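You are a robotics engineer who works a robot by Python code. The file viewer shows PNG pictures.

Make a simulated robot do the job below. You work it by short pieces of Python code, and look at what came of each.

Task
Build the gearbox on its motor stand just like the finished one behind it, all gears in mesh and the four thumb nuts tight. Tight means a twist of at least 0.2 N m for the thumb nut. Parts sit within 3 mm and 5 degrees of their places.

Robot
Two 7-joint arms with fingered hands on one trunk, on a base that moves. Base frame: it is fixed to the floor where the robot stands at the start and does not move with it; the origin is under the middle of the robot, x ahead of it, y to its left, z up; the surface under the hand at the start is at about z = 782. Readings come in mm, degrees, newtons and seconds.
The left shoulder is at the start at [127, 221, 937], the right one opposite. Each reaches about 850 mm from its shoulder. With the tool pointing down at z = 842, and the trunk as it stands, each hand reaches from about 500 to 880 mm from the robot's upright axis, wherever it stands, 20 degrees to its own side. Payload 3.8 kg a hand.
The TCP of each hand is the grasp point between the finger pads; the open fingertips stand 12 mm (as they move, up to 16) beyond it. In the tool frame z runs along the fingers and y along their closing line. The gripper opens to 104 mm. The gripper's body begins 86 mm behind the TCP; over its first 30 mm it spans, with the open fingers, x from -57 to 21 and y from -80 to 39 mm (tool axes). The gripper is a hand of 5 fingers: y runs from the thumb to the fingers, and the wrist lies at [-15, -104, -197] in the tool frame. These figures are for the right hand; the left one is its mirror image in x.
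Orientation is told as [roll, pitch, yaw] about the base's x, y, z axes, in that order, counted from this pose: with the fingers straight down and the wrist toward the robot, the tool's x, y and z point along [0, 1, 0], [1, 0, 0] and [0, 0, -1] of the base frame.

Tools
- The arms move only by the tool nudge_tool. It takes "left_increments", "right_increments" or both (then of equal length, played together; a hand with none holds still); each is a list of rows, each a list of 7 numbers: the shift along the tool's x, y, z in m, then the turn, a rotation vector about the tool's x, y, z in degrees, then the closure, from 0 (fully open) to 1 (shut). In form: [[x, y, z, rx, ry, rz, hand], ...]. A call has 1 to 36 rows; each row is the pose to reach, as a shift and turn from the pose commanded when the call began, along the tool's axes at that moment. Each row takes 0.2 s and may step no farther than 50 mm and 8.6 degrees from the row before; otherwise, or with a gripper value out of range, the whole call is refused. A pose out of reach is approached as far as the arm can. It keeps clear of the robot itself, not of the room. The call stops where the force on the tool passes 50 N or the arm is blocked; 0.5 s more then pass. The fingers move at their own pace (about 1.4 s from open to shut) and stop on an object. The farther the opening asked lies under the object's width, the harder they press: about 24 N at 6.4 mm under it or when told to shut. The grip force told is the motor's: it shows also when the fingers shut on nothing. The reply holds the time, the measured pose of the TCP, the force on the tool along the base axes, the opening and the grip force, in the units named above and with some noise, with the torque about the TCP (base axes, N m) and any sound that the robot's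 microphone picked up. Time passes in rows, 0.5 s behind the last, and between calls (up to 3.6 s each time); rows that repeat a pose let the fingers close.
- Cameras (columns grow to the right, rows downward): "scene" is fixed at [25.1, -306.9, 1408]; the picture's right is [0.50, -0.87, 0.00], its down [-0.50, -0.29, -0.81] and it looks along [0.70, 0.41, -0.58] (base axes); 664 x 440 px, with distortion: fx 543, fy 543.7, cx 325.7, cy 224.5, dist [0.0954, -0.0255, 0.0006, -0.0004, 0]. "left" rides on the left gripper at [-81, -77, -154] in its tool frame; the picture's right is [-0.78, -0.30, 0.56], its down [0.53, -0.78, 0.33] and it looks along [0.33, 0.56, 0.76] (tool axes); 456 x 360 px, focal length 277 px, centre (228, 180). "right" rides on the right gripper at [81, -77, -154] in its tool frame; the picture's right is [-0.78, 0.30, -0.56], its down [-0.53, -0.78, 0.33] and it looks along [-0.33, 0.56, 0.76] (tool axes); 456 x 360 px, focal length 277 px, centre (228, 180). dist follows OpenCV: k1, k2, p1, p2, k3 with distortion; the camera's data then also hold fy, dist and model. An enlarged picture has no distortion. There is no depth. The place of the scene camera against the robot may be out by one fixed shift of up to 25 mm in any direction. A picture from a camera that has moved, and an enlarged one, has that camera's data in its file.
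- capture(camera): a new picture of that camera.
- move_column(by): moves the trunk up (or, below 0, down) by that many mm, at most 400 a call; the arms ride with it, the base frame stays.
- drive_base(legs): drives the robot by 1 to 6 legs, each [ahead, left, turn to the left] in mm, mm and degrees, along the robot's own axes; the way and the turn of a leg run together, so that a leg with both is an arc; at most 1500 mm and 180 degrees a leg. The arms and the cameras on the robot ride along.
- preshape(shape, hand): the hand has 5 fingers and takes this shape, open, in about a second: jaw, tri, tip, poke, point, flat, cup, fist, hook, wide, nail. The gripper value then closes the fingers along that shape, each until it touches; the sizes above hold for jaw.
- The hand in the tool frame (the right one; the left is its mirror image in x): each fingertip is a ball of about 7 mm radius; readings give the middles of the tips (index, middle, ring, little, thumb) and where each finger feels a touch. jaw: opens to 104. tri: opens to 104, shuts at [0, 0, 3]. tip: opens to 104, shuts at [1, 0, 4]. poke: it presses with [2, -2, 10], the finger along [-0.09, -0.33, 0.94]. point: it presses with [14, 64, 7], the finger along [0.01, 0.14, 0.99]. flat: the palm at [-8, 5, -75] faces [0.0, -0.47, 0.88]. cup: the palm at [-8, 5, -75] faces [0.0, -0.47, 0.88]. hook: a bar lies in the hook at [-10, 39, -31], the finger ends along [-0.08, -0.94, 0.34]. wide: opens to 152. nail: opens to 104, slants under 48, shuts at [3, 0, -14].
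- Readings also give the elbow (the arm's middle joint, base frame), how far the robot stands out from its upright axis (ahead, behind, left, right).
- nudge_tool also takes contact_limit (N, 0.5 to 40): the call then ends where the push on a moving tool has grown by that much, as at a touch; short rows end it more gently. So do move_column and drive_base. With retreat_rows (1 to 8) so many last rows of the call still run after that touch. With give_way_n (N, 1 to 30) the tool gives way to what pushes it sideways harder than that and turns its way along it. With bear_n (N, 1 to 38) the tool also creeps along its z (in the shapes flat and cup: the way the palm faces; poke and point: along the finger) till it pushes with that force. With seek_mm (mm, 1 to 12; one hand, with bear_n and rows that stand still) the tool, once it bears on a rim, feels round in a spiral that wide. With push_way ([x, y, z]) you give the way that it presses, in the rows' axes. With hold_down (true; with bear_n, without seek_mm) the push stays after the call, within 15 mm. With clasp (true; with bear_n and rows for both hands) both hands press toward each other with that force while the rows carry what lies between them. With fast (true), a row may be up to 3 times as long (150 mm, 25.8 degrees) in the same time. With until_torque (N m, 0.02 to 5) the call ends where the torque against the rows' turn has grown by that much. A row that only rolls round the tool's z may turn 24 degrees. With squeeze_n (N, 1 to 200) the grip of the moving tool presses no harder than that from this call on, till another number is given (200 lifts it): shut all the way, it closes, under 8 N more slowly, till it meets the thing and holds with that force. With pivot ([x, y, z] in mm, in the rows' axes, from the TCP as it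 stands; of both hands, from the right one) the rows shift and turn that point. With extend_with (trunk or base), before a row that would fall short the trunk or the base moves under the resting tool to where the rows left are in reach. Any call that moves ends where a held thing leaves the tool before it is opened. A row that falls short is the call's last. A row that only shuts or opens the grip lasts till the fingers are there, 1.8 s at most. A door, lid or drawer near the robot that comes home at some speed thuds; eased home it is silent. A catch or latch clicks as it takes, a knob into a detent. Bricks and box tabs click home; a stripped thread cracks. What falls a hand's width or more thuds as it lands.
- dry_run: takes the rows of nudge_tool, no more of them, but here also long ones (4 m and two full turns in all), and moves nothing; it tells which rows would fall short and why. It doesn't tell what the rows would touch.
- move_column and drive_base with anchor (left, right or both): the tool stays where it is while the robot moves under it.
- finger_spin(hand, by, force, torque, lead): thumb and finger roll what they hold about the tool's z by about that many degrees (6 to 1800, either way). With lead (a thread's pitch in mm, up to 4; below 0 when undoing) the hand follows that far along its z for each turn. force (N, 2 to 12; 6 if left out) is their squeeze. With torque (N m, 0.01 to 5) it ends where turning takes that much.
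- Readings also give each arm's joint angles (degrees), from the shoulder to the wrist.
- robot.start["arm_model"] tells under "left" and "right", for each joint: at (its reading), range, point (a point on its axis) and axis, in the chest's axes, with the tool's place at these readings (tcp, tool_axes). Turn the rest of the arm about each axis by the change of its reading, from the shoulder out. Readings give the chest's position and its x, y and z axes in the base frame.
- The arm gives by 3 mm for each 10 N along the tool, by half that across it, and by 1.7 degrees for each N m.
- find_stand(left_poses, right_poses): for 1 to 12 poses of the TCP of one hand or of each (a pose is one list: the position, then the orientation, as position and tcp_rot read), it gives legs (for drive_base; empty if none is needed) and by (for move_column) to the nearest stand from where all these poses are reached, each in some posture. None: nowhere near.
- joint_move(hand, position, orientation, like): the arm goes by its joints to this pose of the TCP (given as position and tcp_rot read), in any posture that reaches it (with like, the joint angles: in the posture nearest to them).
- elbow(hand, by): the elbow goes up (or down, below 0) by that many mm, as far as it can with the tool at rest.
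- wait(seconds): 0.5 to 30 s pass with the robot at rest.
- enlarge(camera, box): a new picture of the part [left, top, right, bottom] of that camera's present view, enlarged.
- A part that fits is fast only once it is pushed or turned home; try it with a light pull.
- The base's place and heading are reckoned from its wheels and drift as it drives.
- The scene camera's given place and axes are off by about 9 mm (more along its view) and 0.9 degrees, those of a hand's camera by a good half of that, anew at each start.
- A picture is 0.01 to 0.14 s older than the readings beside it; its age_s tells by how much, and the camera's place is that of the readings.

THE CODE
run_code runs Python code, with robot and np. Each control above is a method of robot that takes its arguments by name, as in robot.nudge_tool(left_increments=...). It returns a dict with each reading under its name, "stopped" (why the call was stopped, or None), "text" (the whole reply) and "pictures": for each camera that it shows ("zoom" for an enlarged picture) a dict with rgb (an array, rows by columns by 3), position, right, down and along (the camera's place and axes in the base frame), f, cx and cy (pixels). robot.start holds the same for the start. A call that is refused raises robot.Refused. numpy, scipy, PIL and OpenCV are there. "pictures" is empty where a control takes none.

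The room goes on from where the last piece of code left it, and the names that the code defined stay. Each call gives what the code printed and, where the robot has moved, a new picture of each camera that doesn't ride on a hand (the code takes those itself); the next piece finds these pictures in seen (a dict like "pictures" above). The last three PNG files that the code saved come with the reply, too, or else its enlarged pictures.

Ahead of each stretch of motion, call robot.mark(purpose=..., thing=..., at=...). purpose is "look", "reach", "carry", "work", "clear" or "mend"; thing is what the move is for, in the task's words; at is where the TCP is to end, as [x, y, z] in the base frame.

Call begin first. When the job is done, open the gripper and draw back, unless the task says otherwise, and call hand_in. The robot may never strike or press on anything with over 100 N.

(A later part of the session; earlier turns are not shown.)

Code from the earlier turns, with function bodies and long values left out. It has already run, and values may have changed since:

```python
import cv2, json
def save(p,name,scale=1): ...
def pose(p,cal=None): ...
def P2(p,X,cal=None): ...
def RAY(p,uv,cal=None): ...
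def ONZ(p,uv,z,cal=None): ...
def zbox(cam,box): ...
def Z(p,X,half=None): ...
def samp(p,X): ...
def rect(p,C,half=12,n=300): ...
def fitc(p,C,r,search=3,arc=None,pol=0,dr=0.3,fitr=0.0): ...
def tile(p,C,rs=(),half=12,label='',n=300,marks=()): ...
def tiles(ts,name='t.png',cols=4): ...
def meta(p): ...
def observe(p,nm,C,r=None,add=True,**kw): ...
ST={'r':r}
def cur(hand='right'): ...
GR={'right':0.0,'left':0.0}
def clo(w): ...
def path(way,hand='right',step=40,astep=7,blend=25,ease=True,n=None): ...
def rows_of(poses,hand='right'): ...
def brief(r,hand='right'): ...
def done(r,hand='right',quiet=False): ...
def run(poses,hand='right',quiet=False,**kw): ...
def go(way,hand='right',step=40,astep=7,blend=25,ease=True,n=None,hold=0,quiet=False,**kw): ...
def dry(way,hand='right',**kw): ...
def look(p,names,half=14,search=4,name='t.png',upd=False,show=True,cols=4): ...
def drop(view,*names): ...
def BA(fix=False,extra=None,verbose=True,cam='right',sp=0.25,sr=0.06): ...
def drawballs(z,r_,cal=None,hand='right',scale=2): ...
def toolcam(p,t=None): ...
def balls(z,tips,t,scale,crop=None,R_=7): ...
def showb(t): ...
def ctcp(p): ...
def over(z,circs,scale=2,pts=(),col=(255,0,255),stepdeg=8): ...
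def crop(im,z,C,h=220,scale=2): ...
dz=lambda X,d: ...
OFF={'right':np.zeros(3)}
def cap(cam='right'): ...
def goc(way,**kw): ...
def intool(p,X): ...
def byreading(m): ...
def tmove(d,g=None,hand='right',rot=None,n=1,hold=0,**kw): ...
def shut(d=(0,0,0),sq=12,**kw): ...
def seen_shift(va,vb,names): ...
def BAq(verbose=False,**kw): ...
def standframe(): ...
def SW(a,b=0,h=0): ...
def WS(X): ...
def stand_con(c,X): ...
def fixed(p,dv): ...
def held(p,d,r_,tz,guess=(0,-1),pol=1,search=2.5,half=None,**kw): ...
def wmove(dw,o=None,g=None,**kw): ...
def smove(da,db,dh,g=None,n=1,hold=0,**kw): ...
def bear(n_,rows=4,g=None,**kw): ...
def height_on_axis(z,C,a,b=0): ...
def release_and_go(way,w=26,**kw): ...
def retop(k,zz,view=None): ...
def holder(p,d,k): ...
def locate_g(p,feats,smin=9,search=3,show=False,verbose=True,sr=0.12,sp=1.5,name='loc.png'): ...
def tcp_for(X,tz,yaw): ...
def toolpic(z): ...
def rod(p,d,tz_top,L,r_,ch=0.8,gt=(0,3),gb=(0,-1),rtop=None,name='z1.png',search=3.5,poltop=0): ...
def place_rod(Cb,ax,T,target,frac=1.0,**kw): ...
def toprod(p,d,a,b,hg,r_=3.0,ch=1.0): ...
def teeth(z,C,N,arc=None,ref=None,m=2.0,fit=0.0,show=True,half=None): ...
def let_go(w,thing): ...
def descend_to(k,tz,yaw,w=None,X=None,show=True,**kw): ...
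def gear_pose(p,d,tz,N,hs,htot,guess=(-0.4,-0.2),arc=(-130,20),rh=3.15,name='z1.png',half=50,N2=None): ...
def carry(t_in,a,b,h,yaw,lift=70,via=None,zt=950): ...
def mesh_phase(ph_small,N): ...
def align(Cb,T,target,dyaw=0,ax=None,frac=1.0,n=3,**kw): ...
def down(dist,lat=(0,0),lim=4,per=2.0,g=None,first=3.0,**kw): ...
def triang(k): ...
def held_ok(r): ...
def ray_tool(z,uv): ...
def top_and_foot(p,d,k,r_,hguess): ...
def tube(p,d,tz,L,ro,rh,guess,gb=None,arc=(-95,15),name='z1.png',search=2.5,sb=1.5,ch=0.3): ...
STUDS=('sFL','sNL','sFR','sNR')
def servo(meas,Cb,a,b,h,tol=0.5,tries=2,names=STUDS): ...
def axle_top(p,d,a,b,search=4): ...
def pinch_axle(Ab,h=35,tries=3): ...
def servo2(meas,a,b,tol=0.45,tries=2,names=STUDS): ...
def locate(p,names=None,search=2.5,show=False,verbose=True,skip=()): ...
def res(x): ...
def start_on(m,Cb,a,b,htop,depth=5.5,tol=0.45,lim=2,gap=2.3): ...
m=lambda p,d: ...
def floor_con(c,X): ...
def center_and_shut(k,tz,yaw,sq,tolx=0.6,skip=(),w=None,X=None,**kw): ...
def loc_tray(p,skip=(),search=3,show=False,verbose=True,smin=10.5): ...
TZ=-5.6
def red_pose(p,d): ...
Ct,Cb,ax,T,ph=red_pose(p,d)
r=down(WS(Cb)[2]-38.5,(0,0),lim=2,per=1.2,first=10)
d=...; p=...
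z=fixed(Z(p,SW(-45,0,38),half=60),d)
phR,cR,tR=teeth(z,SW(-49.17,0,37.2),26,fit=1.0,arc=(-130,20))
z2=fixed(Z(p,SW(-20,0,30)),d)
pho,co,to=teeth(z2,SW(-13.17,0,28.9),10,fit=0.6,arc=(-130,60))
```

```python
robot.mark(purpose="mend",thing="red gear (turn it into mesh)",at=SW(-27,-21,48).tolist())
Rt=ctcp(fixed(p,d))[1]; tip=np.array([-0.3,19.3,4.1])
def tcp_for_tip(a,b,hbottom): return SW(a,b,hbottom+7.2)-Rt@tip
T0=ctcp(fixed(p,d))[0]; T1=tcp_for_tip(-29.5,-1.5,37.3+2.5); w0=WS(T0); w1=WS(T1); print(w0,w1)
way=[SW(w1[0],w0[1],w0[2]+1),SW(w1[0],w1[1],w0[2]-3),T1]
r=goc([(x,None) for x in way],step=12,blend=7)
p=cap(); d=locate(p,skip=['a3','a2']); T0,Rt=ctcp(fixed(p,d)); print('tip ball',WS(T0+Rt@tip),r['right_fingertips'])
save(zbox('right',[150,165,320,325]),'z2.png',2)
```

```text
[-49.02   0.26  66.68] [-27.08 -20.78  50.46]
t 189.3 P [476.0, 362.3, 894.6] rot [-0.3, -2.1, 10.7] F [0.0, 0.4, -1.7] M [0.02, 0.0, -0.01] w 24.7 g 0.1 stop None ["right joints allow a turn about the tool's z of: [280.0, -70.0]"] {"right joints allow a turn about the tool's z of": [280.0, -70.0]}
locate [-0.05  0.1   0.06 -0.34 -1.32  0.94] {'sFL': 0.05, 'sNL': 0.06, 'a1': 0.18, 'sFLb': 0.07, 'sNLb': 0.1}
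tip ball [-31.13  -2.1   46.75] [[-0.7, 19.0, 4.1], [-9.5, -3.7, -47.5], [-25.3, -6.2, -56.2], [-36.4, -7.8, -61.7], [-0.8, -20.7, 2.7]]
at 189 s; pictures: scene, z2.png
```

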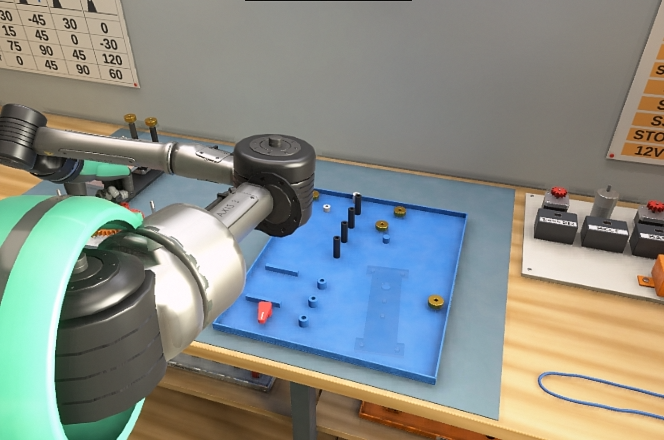

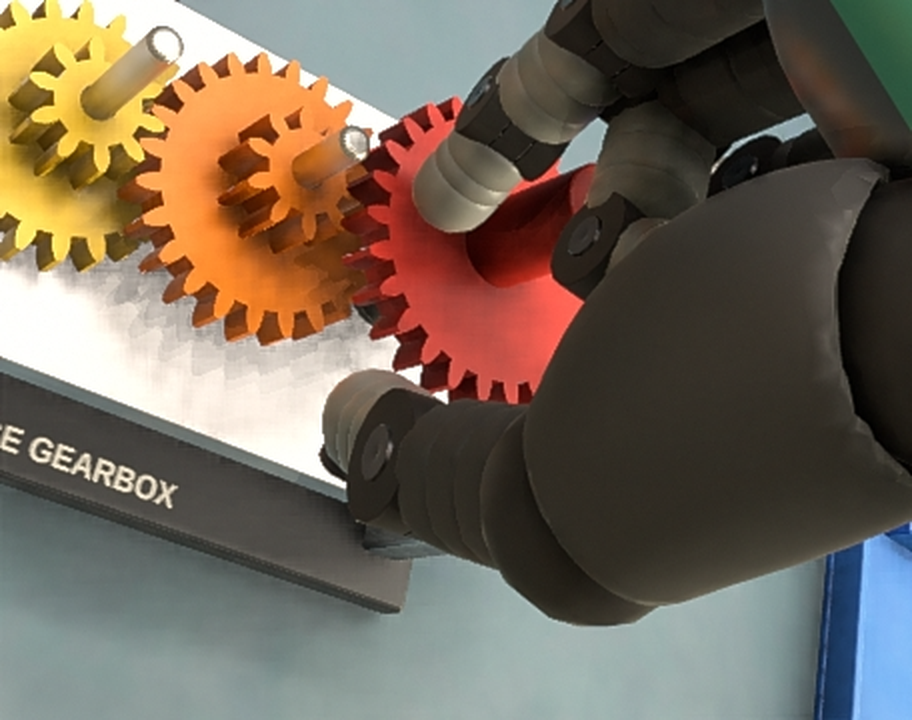

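```python
def srows(pts,g=None,**kw):
    Rt=cur()[1]; g=GR['right'] if g is None else g
    rows=[list(map(float,np.r_[Rt.T@(SW(*x)-SW(0,0,0))/1000,0,0,0,g])) for x in pts]
    r=robot.nudge_tool(right_increments=rows,**kw); GR['right']=g; return done(r)
r=srows([(1.5,0,-1.5),(1.5,0,-2.6),(1.5,0,-3.4)]+[(1.5,b_,-3.4) for b_ in (0.9,1.8,2.7,3.6,4.5)],contact_limit=2.5)
p=cap(); d=locate(p,skip=['a3','a2']); T0,Rt=ctcp(fixed(p,d)); print('tip ball',WS(T0+Rt@tip))
save(zbox('right',[150,165,320,325]),'z2.png',2)
```

```text
t 191.2 P [480.9, 366.6, 892.9] rot [-0.2, -2.1, 10.7] F [0.4, 0.2, -0.6] M [0.01, 0.02, -0.05] w 24.6 g 0.0 stop None ["right joints allow a turn about the tool's z of: [280.0, -70.0]", 'heard: pop'] {"right joints allow a turn about the tool's z of": [280.0, -70.0]}
locate [-0.06  0.04  0.01 -0.16 -0.75  0.03] {'sFL': 0.04, 'sNL': 0.05, 'a1': 0.21, 'sFLb': 0.03, 'sNLb': 0.02}
tip ball [-28.73   3.56  43.83]
at 191 s; pictures: scene, z2.png
```

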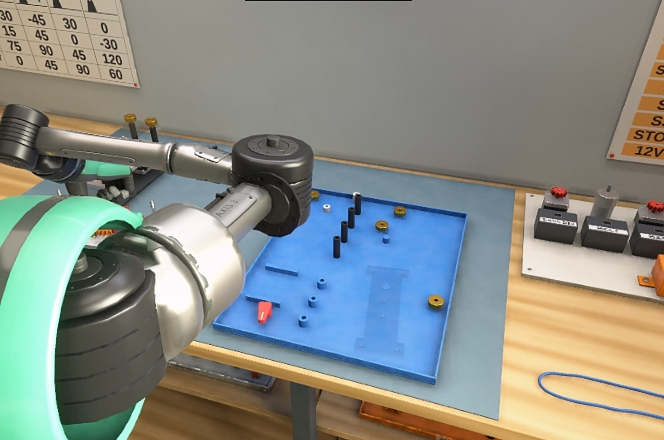

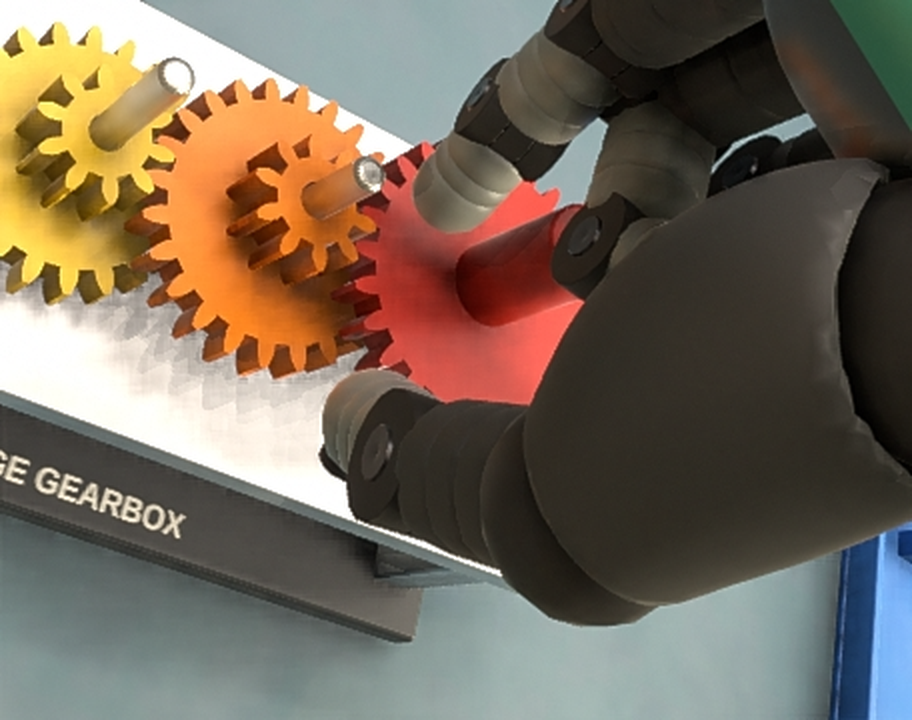

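```python
robot.mark(purpose="clear",thing="red gear",at=SW(-22,-10,100).tolist())
r=goc([(SW(-25,-15,75),None),(SW(-22,-10,100),14)],step=25,blend=10)
p=cap(); d=locate(p,skip=['a3','a2','a1'],show=True)
A1,t1=axle_top(p,d,20.83,0,search=2.5); A2,t2=axle_top(p,d,-13.17,0,search=2.5)
z=fixed(Z(p,SW(-49.17,0,54)),d); C,_,s=fitc(z,SW(-49.17,0,54),3.15,search=4,pol=1); print('hub top',WS(C),height_on_axis(z,C,-49.17),s); t3=tile(z,C,[3.15,7.5],half=10)
z=fixed(Z(p,SW(-45,0,28),half=56),d); phR,cR,tR=teeth(z,SW(-49.17,0,27.9),26,fit=1.2,arc=(-130,100)); print('red',phR,WS(cR))
z2=fixed(Z(p,SW(-15,0,24),half=50),d); pho,co,to=teeth(z2,SW(-13.17,0,28.9),10,fit=0.8,arc=(-130,60)); phO,cO,tO=teeth(z2,SW(-13.17,0,18),24,fit=0.8,arc=(-130,60)); print(pho,WS(co),phO,WS(cO),'need',mesh_phase(pho,26))
tiles([cv2.resize(t_,(440,440)) for t_ in(t1,t2,t3,tR,to,tO)],'z1.png',3)
save(zbox('right',[90,195,290,355]),'z2.png',2.5)
```

```text
t 192.4 P [483.4, 371.4, 943.8] rot [-0.3, -0.3, 14.0] F [-0.2, -0.4, -0.6] M [0.0, -0.01, 0.03] w 24.6 g 0.0 stop None ["right joints allow a turn about the tool's z of: [290.0, -70.0]"] {"right joints allow a turn about the tool's z of": [290.0, -70.0]}
locate [ 0.01  0.02 -0.    0.41 -0.07 -0.19] {'sFL': 0.01, 'sNL': 0.01, 'sFLb': 0.05, 'sNLb': 0.05, 'sNRb': 0.01}
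axle top [21.41 -0.8  44.4 ] 12.4
axle top [-12.54  -0.65  44.4 ] 13.3
hub top [-49.45   0.54  54.  ] [-49.01   0.22  54.76] 18.861946
red 5.480769230769232 [-49.35   0.57  27.9 ]
35.25 [-12.79   0.12  28.9 ] 10.3125 [-12.79   0.12  18.  ] need 3.749999999999986
at 192 s; pictures: scene, loc.png, z1.png, z2.png
```

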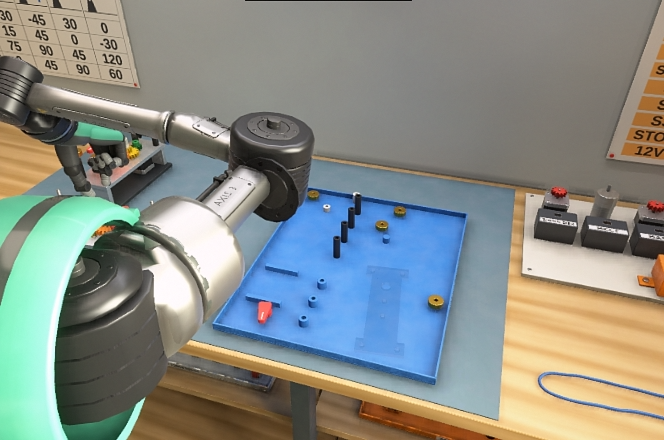

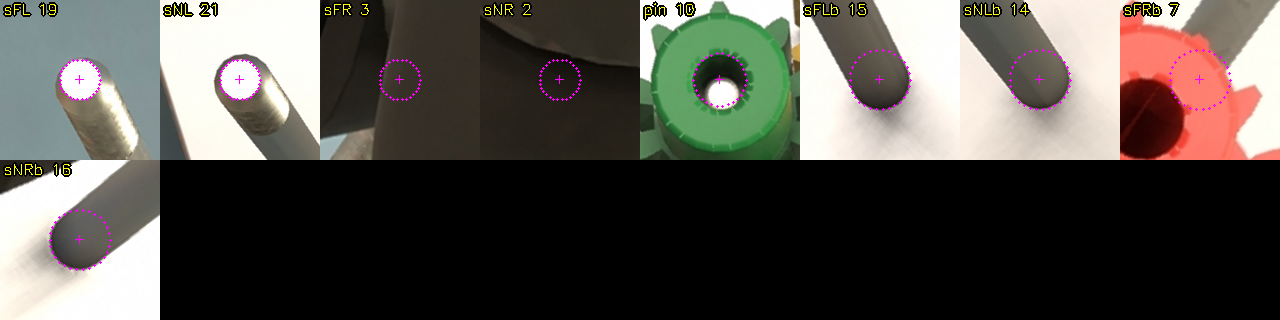

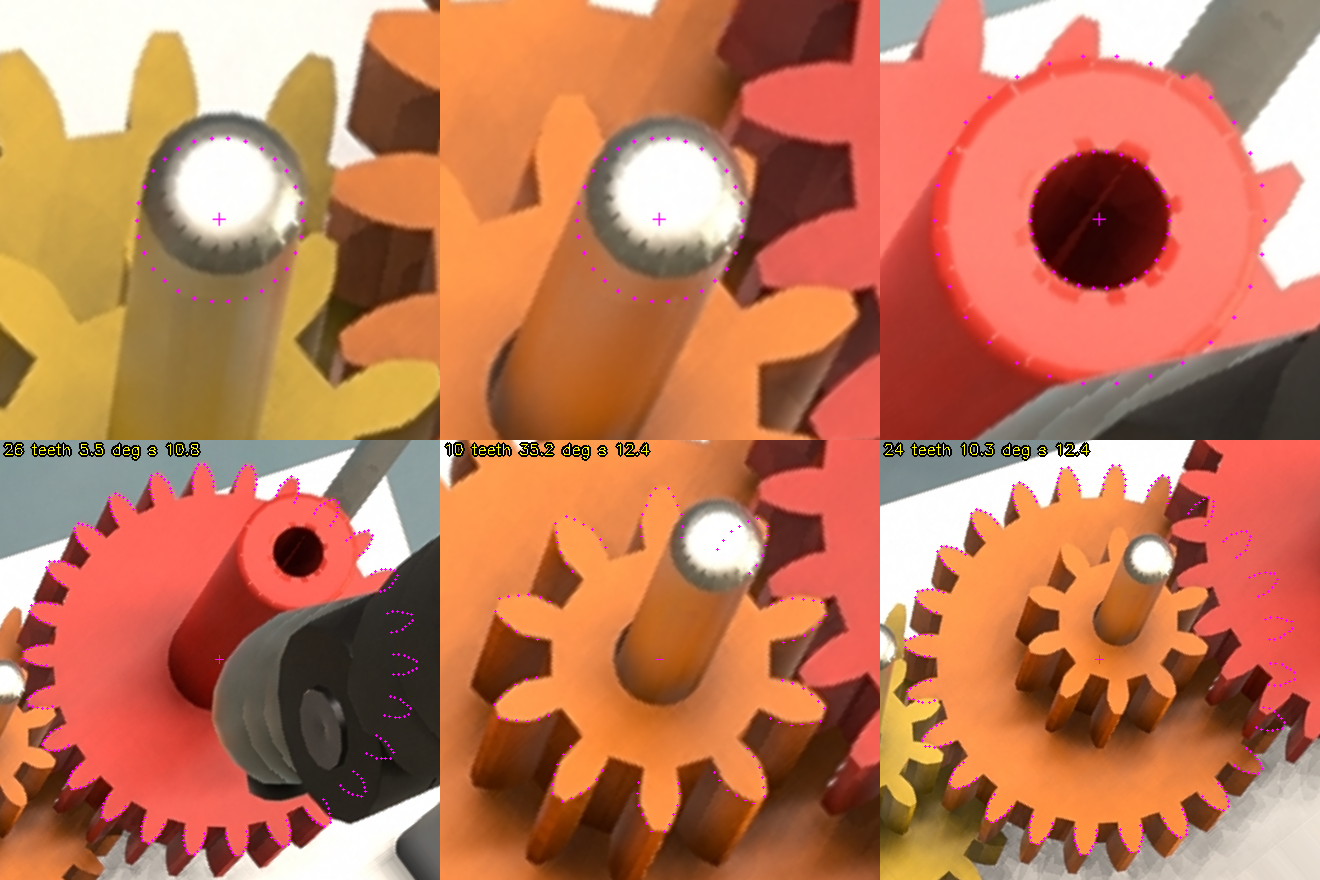

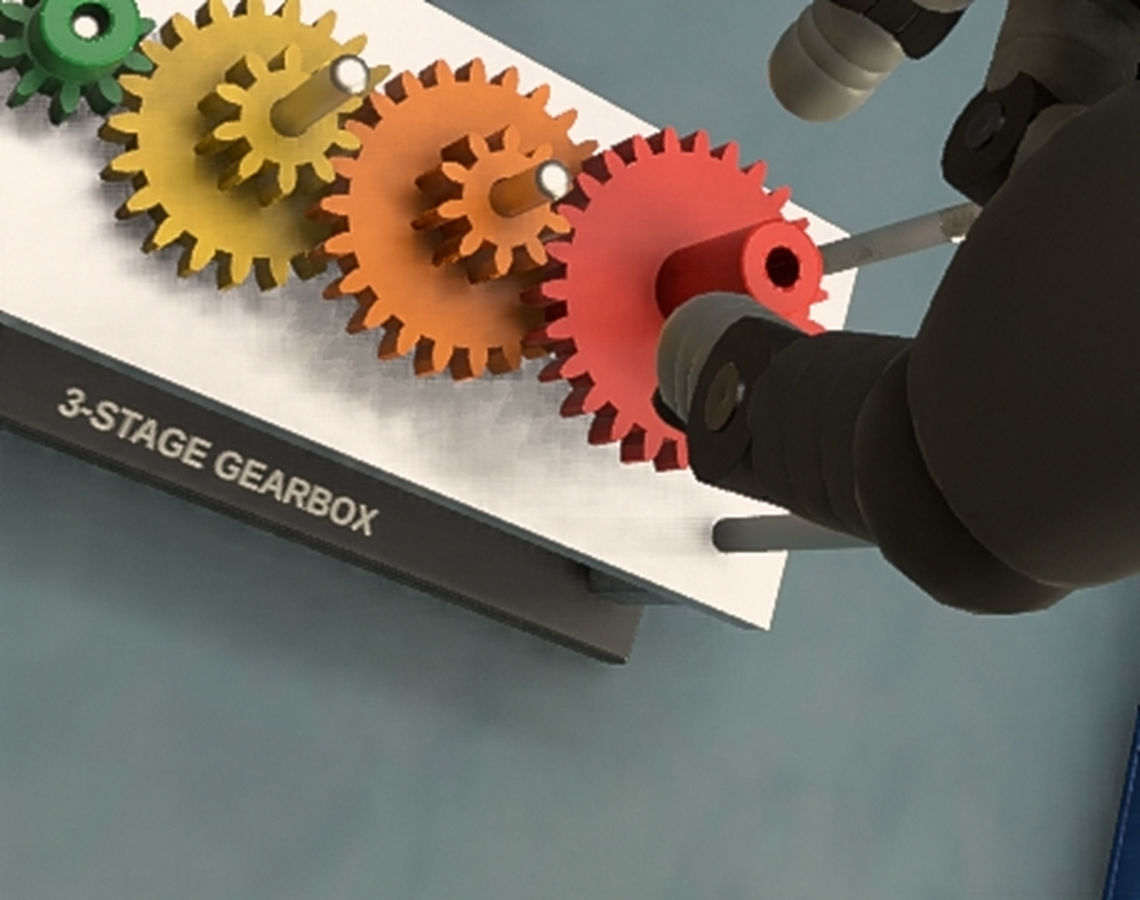

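```python
def axle_top(p,d,a,b,search=2.5):
    z=fixed(Z(p,SW(a,b,45)),d); C0,_,s=fitc(z,SW(a,b,45.4),1.85,search=search,pol=-1)
    C,_,s=fitc(z,C0-[0,0,1.0],2.97,search=0.5,dr=0.2); print('axle top',WS(C),'cap',WS(C0),round(s,1)); return WS(C),tile(z,C,[2.97],half=6)
A1,t1=axle_top(p,d,20.83,0); A2,t2=axle_top(p,d,-13.17,0)
z=fixed(Z(p,SW(52.83,0,18)),d); C,_,s=fitc(z,SW(52.83,0,17.7),7,search=1.5); print('pinion',WS(C)); t3=tile(z,C,[7],half=14)
zg=fixed(Z(p,SW(52.83,0,9)),d); phG,cG,tG=teeth(zg,SW(52.83,0,8.7),10,fit=0.6,arc=(-130,130)); print(phG,WS(cG))
tiles([t1,t2,t3,cv2.resize(tG,(300,300))],'z1.png')
```

```text
axle top [21.02  0.06 44.4 ] cap [21.21 -0.04 45.4 ] 10.2
axle top [-13.05   0.04  44.4 ] cap [-12.64  -0.08  45.4 ] 9.6
pinion [52.92  0.09 17.7 ]
3.75 [53.02  0.06  8.7 ]
at 192 s; pictures: z1.png
```

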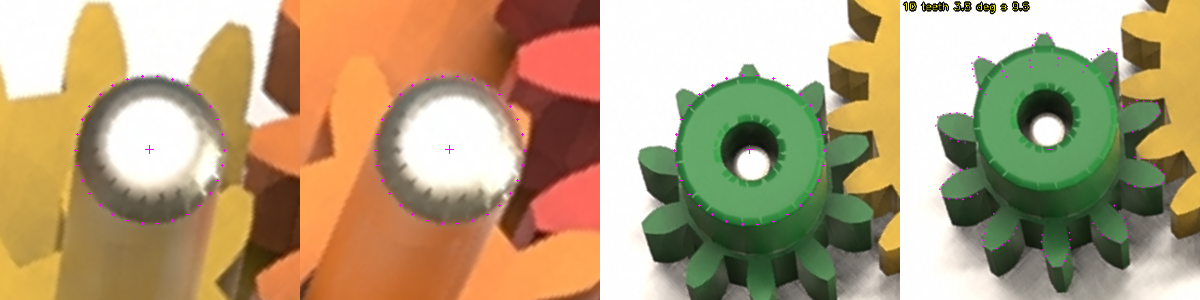

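```python
robot.mark(purpose="mend",thing="second axle (press home with a fingertip)",at=SW(-12,-19,56).tolist())
def tip_over(a,b,h,gap=2.0,skip=('a1','a2','a3'),tries=2,tol=0.6):
    p=cap(); d=locate(p,skip=skip,verbose=False); T0,Rt=ctcp(fixed(p,d)); tp=np.array(ST['r']['right_fingertips'][0]); tp=np.array([0.2,tp[1],4.0])
    e=np.array([a,b,h+7.2+gap])-WS(T0+Rt@tp); smove(*e,n=3 if np.linalg.norm(e)>10 else 1)
    for i in range(tries):
        p=cap(); d=locate(p,skip=skip); T0,Rt=ctcp(fixed(p,d)); w=WS(T0+Rt@tp); print('tip ball',w); e=np.array([a,b,h+7.2+gap])-w
        if np.linalg.norm(e[:2])<tol or i==tries-1: break
        smove(0.8*e[0],0.8*e[1],0)
    return p,d,e
p,d,e=tip_over(-13.17,0,45.4)
r=down(10,(0,0),lim=4.5,per=1.2,first=10)
p=cap(); d=locate(p,skip=['a1','a2','a3']); T0,Rt=ctcp(fixed(p,d)); print(WS(T0+Rt@np.array([0.2,19,4.0])))
save(zbox('right',[150,165,320,325]),'z2.png',1.5)
```

```text
t 193.4 P [471.6, 379.4, 904.1] rot [-0.4, -0.4, 14.1] F [0.0, 0.3, -0.7] M [0.03, -0.01, 0.0] w 24.6 g 0.1 stop None ["right joints allow a turn about the tool's z of: [290.0, -70.0]"] {"right joints allow a turn about the tool's z of": [290.0, -70.0]}
locate [-0.06  0.11  0.04  0.46 -0.22  0.44] {'sFL': 0.02, 'sNL': 0.03, 'sFLb': 0.06, 'sNLb': 0.03}
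tip ball [-13.03  -0.65  55.84]
t 193.7 P [471.6, 379.3, 904.2] rot [-0.4, -0.4, 14.0] F [0.4, 0.0, -0.2] M [0.03, 0.01, -0.04] w 24.6 g 0.1 stop None ["right joints allow a turn about the tool's z of: [290.0, -70.0]"] {"right joints allow a turn about the tool's z of": [290.0, -70.0]}
locate [-0.07  0.13  0.03  0.43 -0.31  0.4 ] {'sFL': 0.02, 'sNL': 0.03, 'sFLb': 0.07, 'sNLb': 0.04}
tip ball [-13.12  -0.69  55.96]
t 195.8 P [473.4, 379.7, 899.7] rot [-0.4, -0.5, 14.0] F [-1.2, -1.0, 1.2] M [0.0, 0.0, 0.03] w 24.6 g 0.1 stop stopped in row 8 (right hand): the force on the tool changed by as much as was asked; the commanded pose now lies on the row's line, as far along as the tool got ["right joints allow a turn about the tool's z of: [290.0, -70.0]", 'heard: pop', "stopped in row 8 (right hand): the force on the tool changed by as much as was asked; the commanded pose now lies on the row's line, as far along as the tool got"] {'right_touch': [[-0.5, 19.8, 10.6], None, None, None, None], "right joints allow a turn about the tool's z of": [290.0, -70.0]}
locate [-0.01  0.05  0.02  0.66 -1.7   0.64] {'sFL': 0.01, 'sNL': 0.02, 'sFLb': 0.02, 'sNLb': 0.03}
[-12.47   1.31  50.69]
at 196 s; pictures: scene, z2.png
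```

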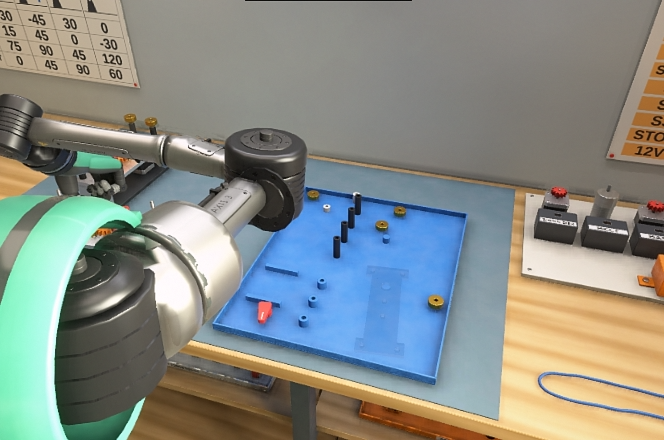

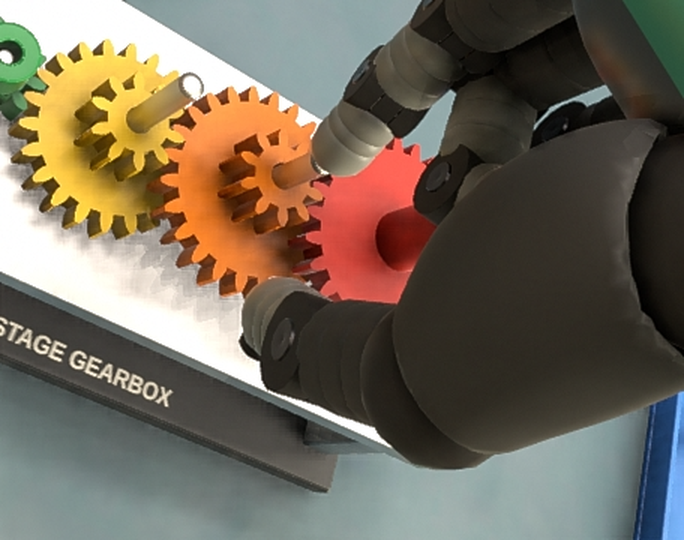

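```python
robot.mark(purpose="mend",thing="red gear (lift it off to seat its axle again)",at=SW(-49.7,0,50).tolist())
P0=cur()[0]-OFF['right']
r=goc([(P0+[0,0,16],None),(SW(-49.7,-0.2,72),None)],step=18,blend=10)
p=cap(); d=locate(p,skip=['a1','a2','a3']); A2,t2=axle_top(p,d,-13.17,0,search=3.5)
z=fixed(Z(p,SW(-49.17,0,54)),d); Ch,_,s=fitc(z,SW(-49.17,0,54.1),3.15,search=4,pol=1); print('hub top',WS(Ch),intool(fixed(p,d),Ch))
e=intool(fixed(p,d),Ch)-[0.4,0.3,-5.5]
r=tmove(e,n=3)
p=cap(); d=locate(p,skip=['a1','a2','a3']); z=fixed(Z(p,Ch),d); Ch,_,s=fitc(z,Ch,3.15,search=2,pol=1); t=intool(fixed(p,d),Ch); print('hub top',WS(Ch),t)
save(zbox('right',[130,175,300,325]),'z2.png',1.5)
```

```text
t 197.3 P [500.4, 347.7, 916.2] rot [-0.3, -0.3, 14.1] F [-0.1, 0.4, -0.1] M [0.03, -0.01, -0.01] w 24.2 g 0.1 stop None ["right joints allow a turn about the tool's z of: [290.0, -60.0]"] {"right joints allow a turn about the tool's z of": [290.0, -60.0]}
locate [ 0.03  0.07 -0.    0.28 -0.11  0.5 ] {'sFL': 0.02, 'sFLb': 0.07, 'sNRb': 0.01}
axle top [-12.98  -0.03  44.4 ] cap [-12.67  -0.13  45.4 ] 9.0
hub top [-49.41   0.43  54.1 ] [ 1.18  1.73 17.01]
t 198.3 P [503.1, 350.0, 893.1] rot [-0.3, -0.3, 14.1] F [0.2, 0.3, 0.5] M [0.01, -0.02, 0.04] w 24.2 g 0.0 stop None ["right joints allow a turn about the tool's z of: [290.0, -60.0]"] {"right joints allow a turn about the tool's z of": [290.0, -60.0]}
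locate [ 0.04  0.07 -0.02  0.6  -0.23  0.12] {'sFL': 0.02, 'sFLb': 0.06, 'sNRb': 0.02}
hub top [-49.47   0.43  54.1 ] [-0.25 -0.56 -5.65]
at 198 s; pictures: scene, z2.png
```

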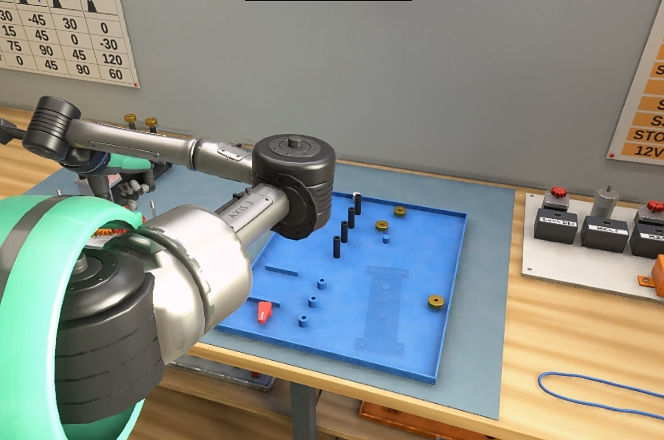

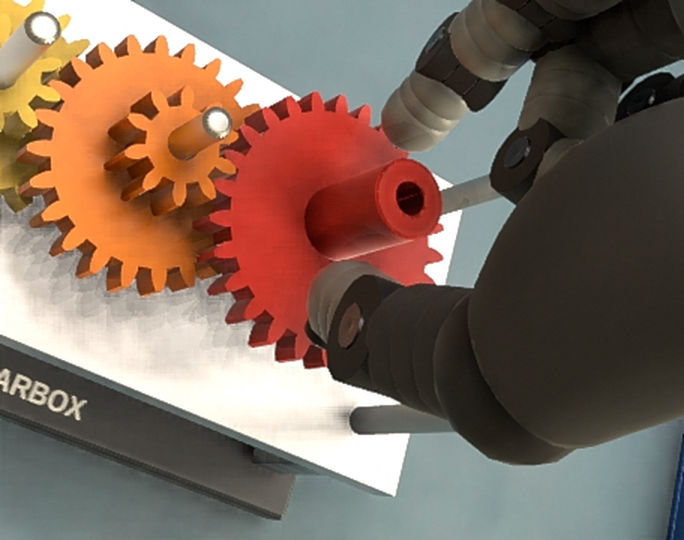

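```python
r=shut(sq=10); print(r['right_fingertips'])
p=cap(); d=locate(p,skip=['a1','a2','a3']); TZ=intool(fixed(p,d),SW(-49.17,0,54.4))[2]; print(TZ)
out=gear_pose(p,d,TZ,26,26.1,34.4,guess=(0,-0.5),half=58,name='z0.png')
r=smove(0,0,31,n=8)
p=cap(); d=locate(p,skip=['a1','a2','a3']); Ct,Cb,ax,T,ph=gear_pose(p,d,TZ,26,26.1,34.4,guess=(0,-0.5),half=58)
save(zbox('right',[130,175,300,325]),'z2.png',2)
```

```text
t 199.4 P [503.2, 349.9, 893.2] rot [-0.3, -0.3, 14.1] F [-0.3, 0.4, -0.3] M [0.0, 0.0, 0.03] w 8.1 g 9.6 stop None ["right joints allow a turn about the tool's z of: [290.0, -60.0]"] {'right_mean force': [0.0, -0.29, 0.08], 'right_touch': [[1.2, 5.7, 4.2], None, None, None, [0.0, -7.7, 3.0]], "right joints allow a turn about the tool's z of": [290.0, -60.0]}
[[0.0, 9.9, 4.4], [-8.9, -3.8, -49.8], [-23.9, -6.3, -57.1], [-36.3, -7.5, -64.5], [0.1, -13.3, 3.7]]
locate [ 0.02  0.04 -0.    0.71 -0.2   0.26] {'sFL': 0.01, 'sFLb': 0.04, 'sNRb': 0.01}
-6.086872219047247
tool top [-0.57 -0.19 -6.08] wheel [-0.18 -0.92 20.01] phase 9.81 | stand top [-49.99   0.76  54.4 ] bottom [-49.7   -0.05  20.01] lean [-0.49  1.36] yaw 14.51
t 201.8 P [502.7, 350.5, 925.5] rot [-0.4, -0.4, 14.0] F [0.7, -0.5, 0.2] M [0.02, -0.01, -0.01] w 8.0 g 9.9 stop None ["right joints allow a turn about the tool's z of: [280.0, -60.0]"] {'right_touch': [[2.3, 5.7, 3.7], None, None, None, [0.2, -7.8, 3.0]], "right joints allow a turn about the tool's z of": [280.0, -60.0]}
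locate [-0.03  0.1   0.12  1.83 -0.46 -0.62] {'sFL': 0.01, 'sFR': 0.03, 'sNR': 0.02, 'sFLb': 0.07, 'sNRb': 0.08}
tool top [ 0.06 -0.5  -6.09] wheel [ 0.6  -0.98 20.01] phase 11.54 | stand top [-48.9   -0.45  86.12] bottom [-48.42  -0.91  51.73] lean [-0.8   0.77] yaw 14.56
at 202 s; pictures: scene, z0.png, z1.png, z2.png
```

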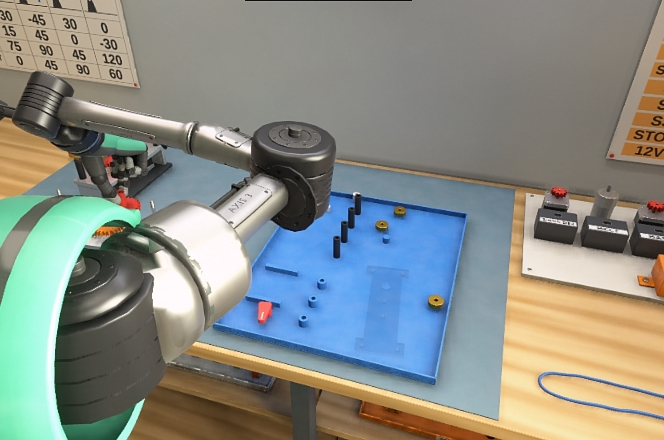

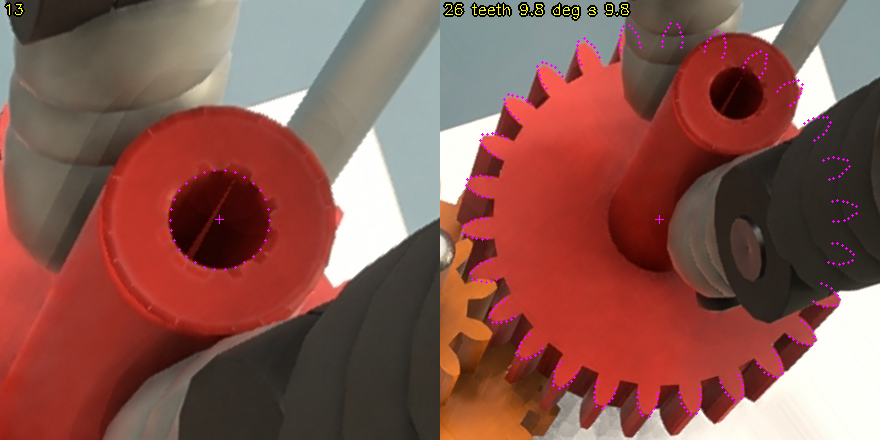

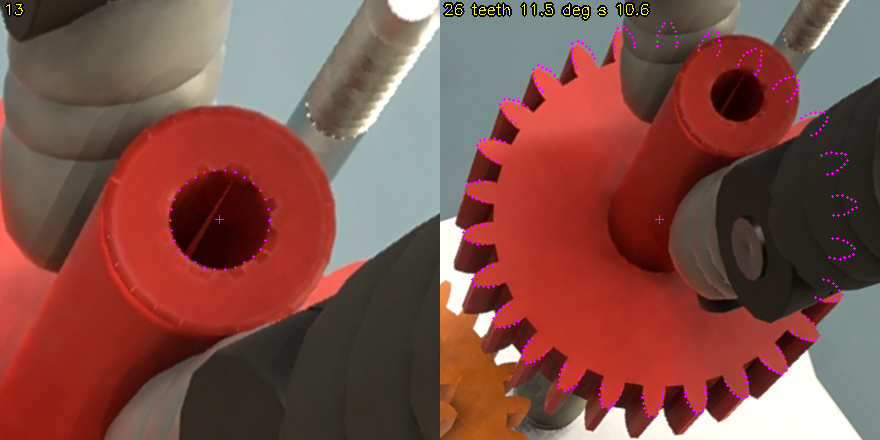

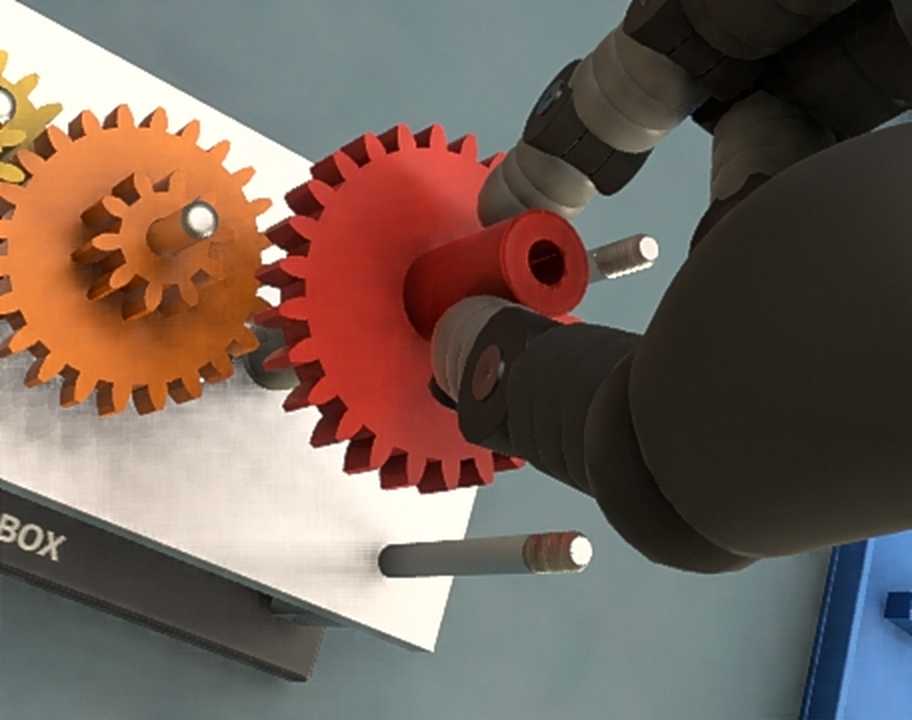

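```python
import inspect
names=['cap','cur','go','goc','dry','tmove','smove','srows','down','bear','shut','let_go','clo','carry','align','servo2','start_on','descend_to','center_and_shut','tcp_for','held_ok','pinch_axle','done','locate','gear_pose','red_pose','mesh_phase','teeth','tube','axle_top','height_on_axis','loc_tray','Z','zbox','fitc','fixed','ctcp','intool','look','triang','over']
p=cap(); save(p,'a.png',2)
s=robot.capture(camera='scene')['pictures']['scene']; s['cam']='scene'
save(s,'b.png',1.5)
print(ST['r']['text'])
z=Z(s,SW(0,0,20),half=60); save(z,'c.png',1.5)
```

```text
clock: 201.8
left_position: [291.3, 617.1, 1040.9]
left_tcp_rot: [0.0, 0.1, 27.8]
left_force: [-0.7, 0.1, 0.4]
left_moment: [-0.01, 0.01, 0.0]
left_gripper_width: 103.9
left_gripper_force: 0.0
left_shape: jaw
left_fingertips: [[-6.2, 57.8, 2.6], [11.4, 58.9, 3.8], [28.0, 60.3, -0.7], [43.0, 56.9, -19.5], [-0.2, -60.1, 1.7]]
left_joint angles: [91.3, 82.2, -55.7, 125.3, 78.5, -83.8, 42.0]
left_elbow: [-106.8, 646.2, 1114.7]
right_position: [502.7, 350.5, 925.5]
right_tcp_rot: [-0.4, -0.4, 14.0]
right_force: [0.7, -0.5, 0.2]
right_moment: [0.02, -0.01, -0.01]
right_gripper_width: 8.0
right_gripper_force: 9.9
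right_shape: tip
right_fingertips: [[1.5, 9.3, 4.5], [-7.5, -2.4, -59.6], [-24.5, -4.3, -66.3], [-36.7, -6.4, -70.6], [0.1, -13.3, 3.7]]
right_touch: [[2.3, 5.7, 3.7], -, -, -, [0.2, -7.8, 3.0]]
right_joint angles: [95.7, 29.9, -82.7, 108.8, -130.1, 96.4, -92.1]
right_elbow: [462.2, -13.2, 1088.1]
right joints allow a turn about the tool's z of: [280.0, -60.0]
trunk travel left (down, up): [-190.0, 266.0]
robot x, y, heading: [16.9, 137.6, 27.9]
stands out: [572.0, 385.0, 577.0, 401.0]
chest position: [35.8, 148.1, 1115.7]
chest axes: [[0.8701, 0.4568, -0.1851], [-0.4649, 0.8854, -0.0001], [0.1638, 0.0861, 0.9827]]
at 202 s; pictures: a.png, b.png, c.png
```

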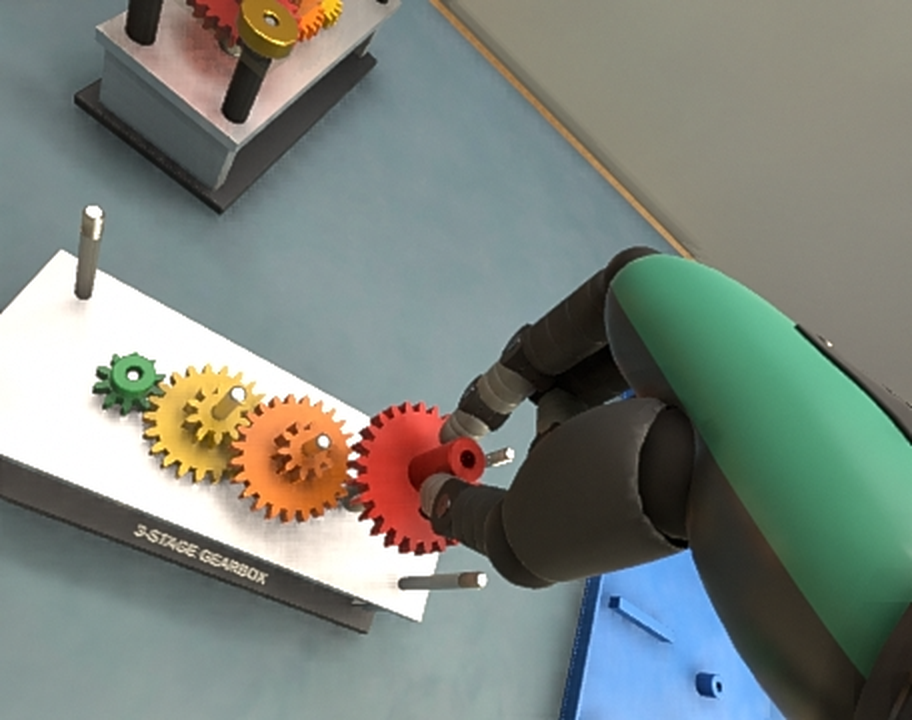

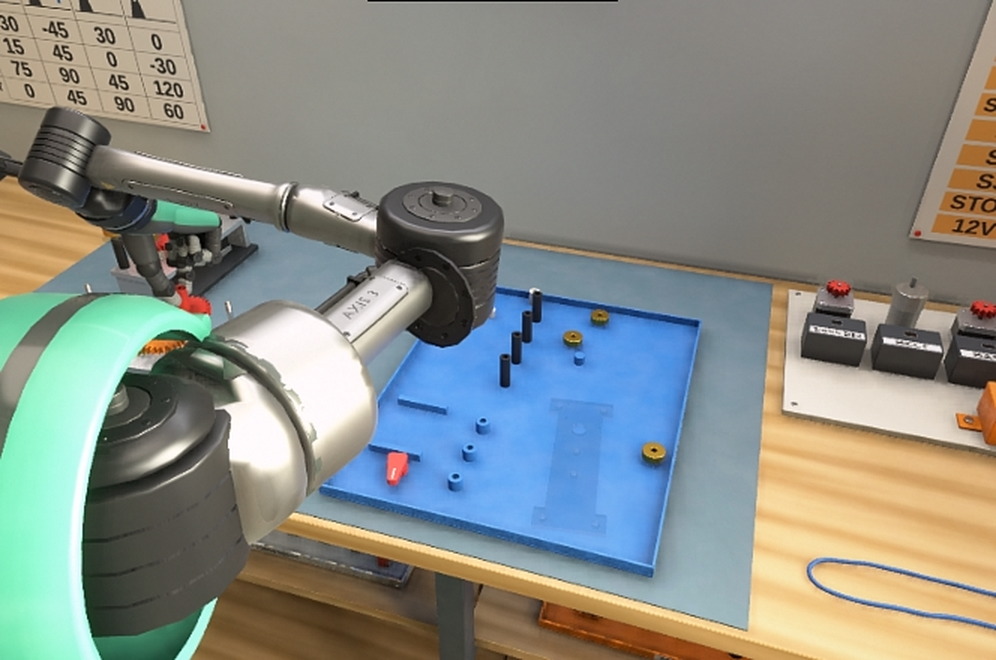

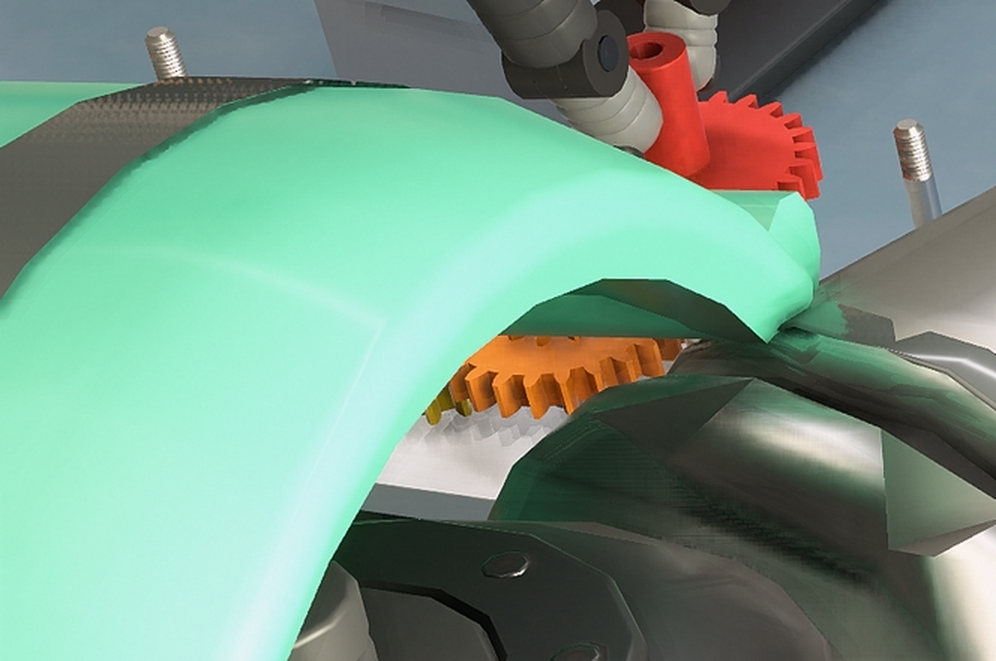

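```python
z=zbox('right',[140,190,260,290]); save(z,'a.png',2)
z=zbox('right',[160,230,200,270]); save(z,'b.png',2)
p=cap(); d=locate(p,names=STUDS,skip=('a1','a2','a3'),show=True)
for a in (20.83,-13.17): axle_top(p,d,a,0)
```

```text
locate [-0.04  0.08  0.13  1.89 -0.49 -0.6 ] {'sFL': 0.02, 'sFR': 0.03, 'sNR': 0.03, 'sFLb': 0.08, 'sNRb': 0.07}
axle top [20.91  0.02 44.4 ] cap [20.96 -0.07 45.4 ] 10.2
axle top [-13.06  -1.44  44.4 ] cap [-12.76  -1.51  45.4 ] 9.3
at 202 s; pictures: a.png, b.png, loc.png
```

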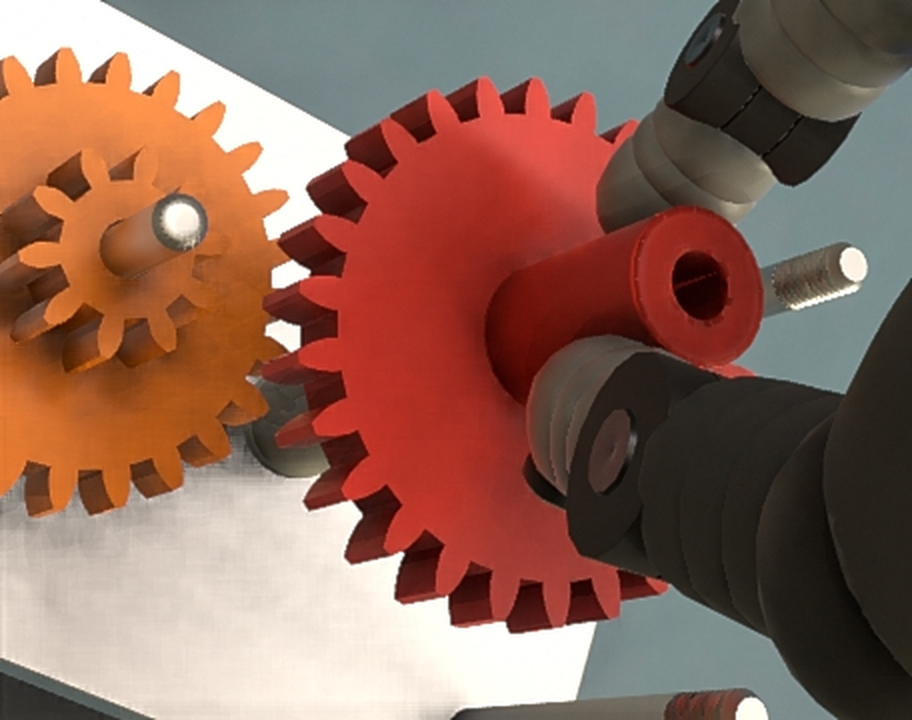

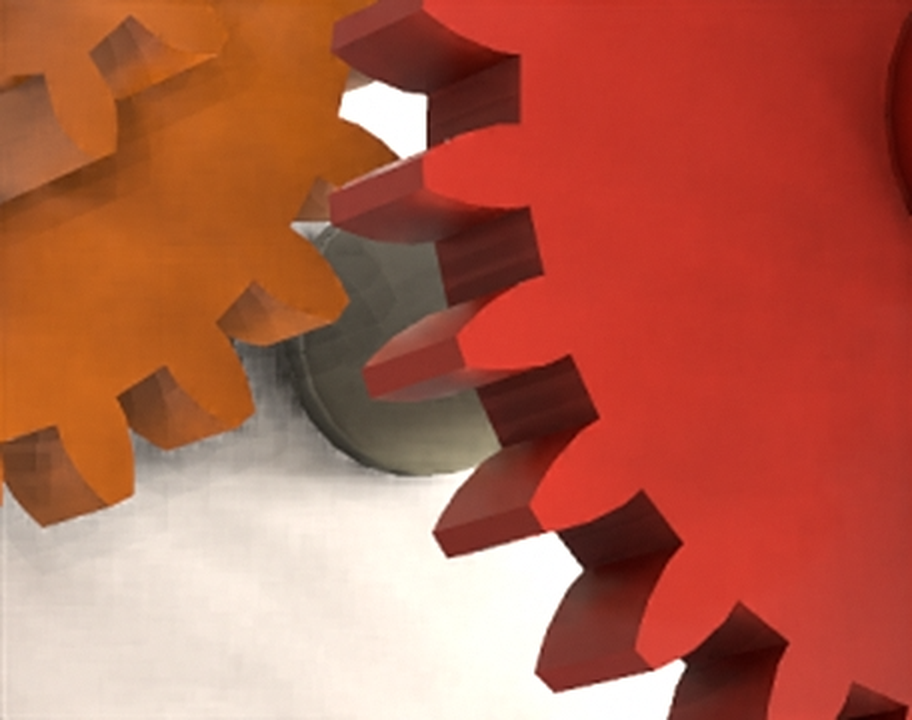

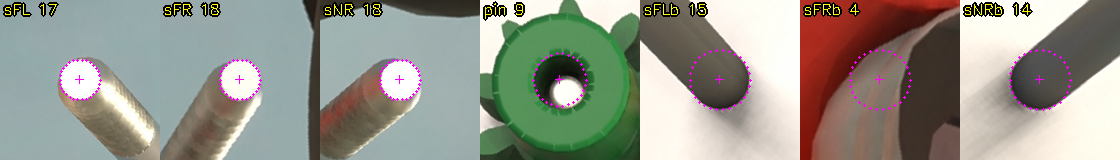

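```python
robot.mark(purpose="mend",thing="axle 2, to be pressed home",at=(cur()[0]+SW(35.2,7.3,-7)-SW(0,0,0)).tolist())
da,db=-13.1+48.4,6.2+0.9
r=srows([(da*0.15,db*0.15,0),(da*0.55,db*0.55,-0.5),(da*0.9,db*0.9,-1.8),(da,db,-3)],squeeze_n=16)
p=cap(); d=locate(p,skip=('a1','a2','a3','sFRb','pin'))
Ct,Cb,ax,T,ph=red_pose(p,d)
save(zbox('right',[120,150,300,310]),'a.png',2)
```

```text
t 203.0 P [497.4, 386.1, 921.3] rot [-0.3, -0.3, 13.9] F [0.5, -0.3, -0.7] M [0.0, -0.05, 0.01] w 4.9 g 16.3 stop None ["right joints allow a turn about the tool's z of: [110.0, -60.0]"] {'right_touch': [[2.1, 6.7, 5.7], None, None, None, [0.2, -7.1, 3.5]], "right joints allow a turn about the tool's z of": [110.0, -60.0]}
locate [ 0.05  0.08  0.1   0.55 -0.3  -0.24] {'sFL': 0.02, 'sNL': 0.02, 'sNR': 0.02, 'sFLb': 0.07, 'sNLb': 0.11, 'sNRb': 0.07}
tool top [ 1.    0.53 -6.09] wheel [ 1.64 -0.33 20.01] phase 10.67 | stand top [-12.61   7.68  83.21] bottom [-12.01   6.66  48.83] lean [-1.    1.71] yaw 14.51
  hub foot [-12.37   6.43  57.12] wheel [-12.16   6.91  57.12] 7.4
at 203 s; pictures: scene, z1.png, a.png
```

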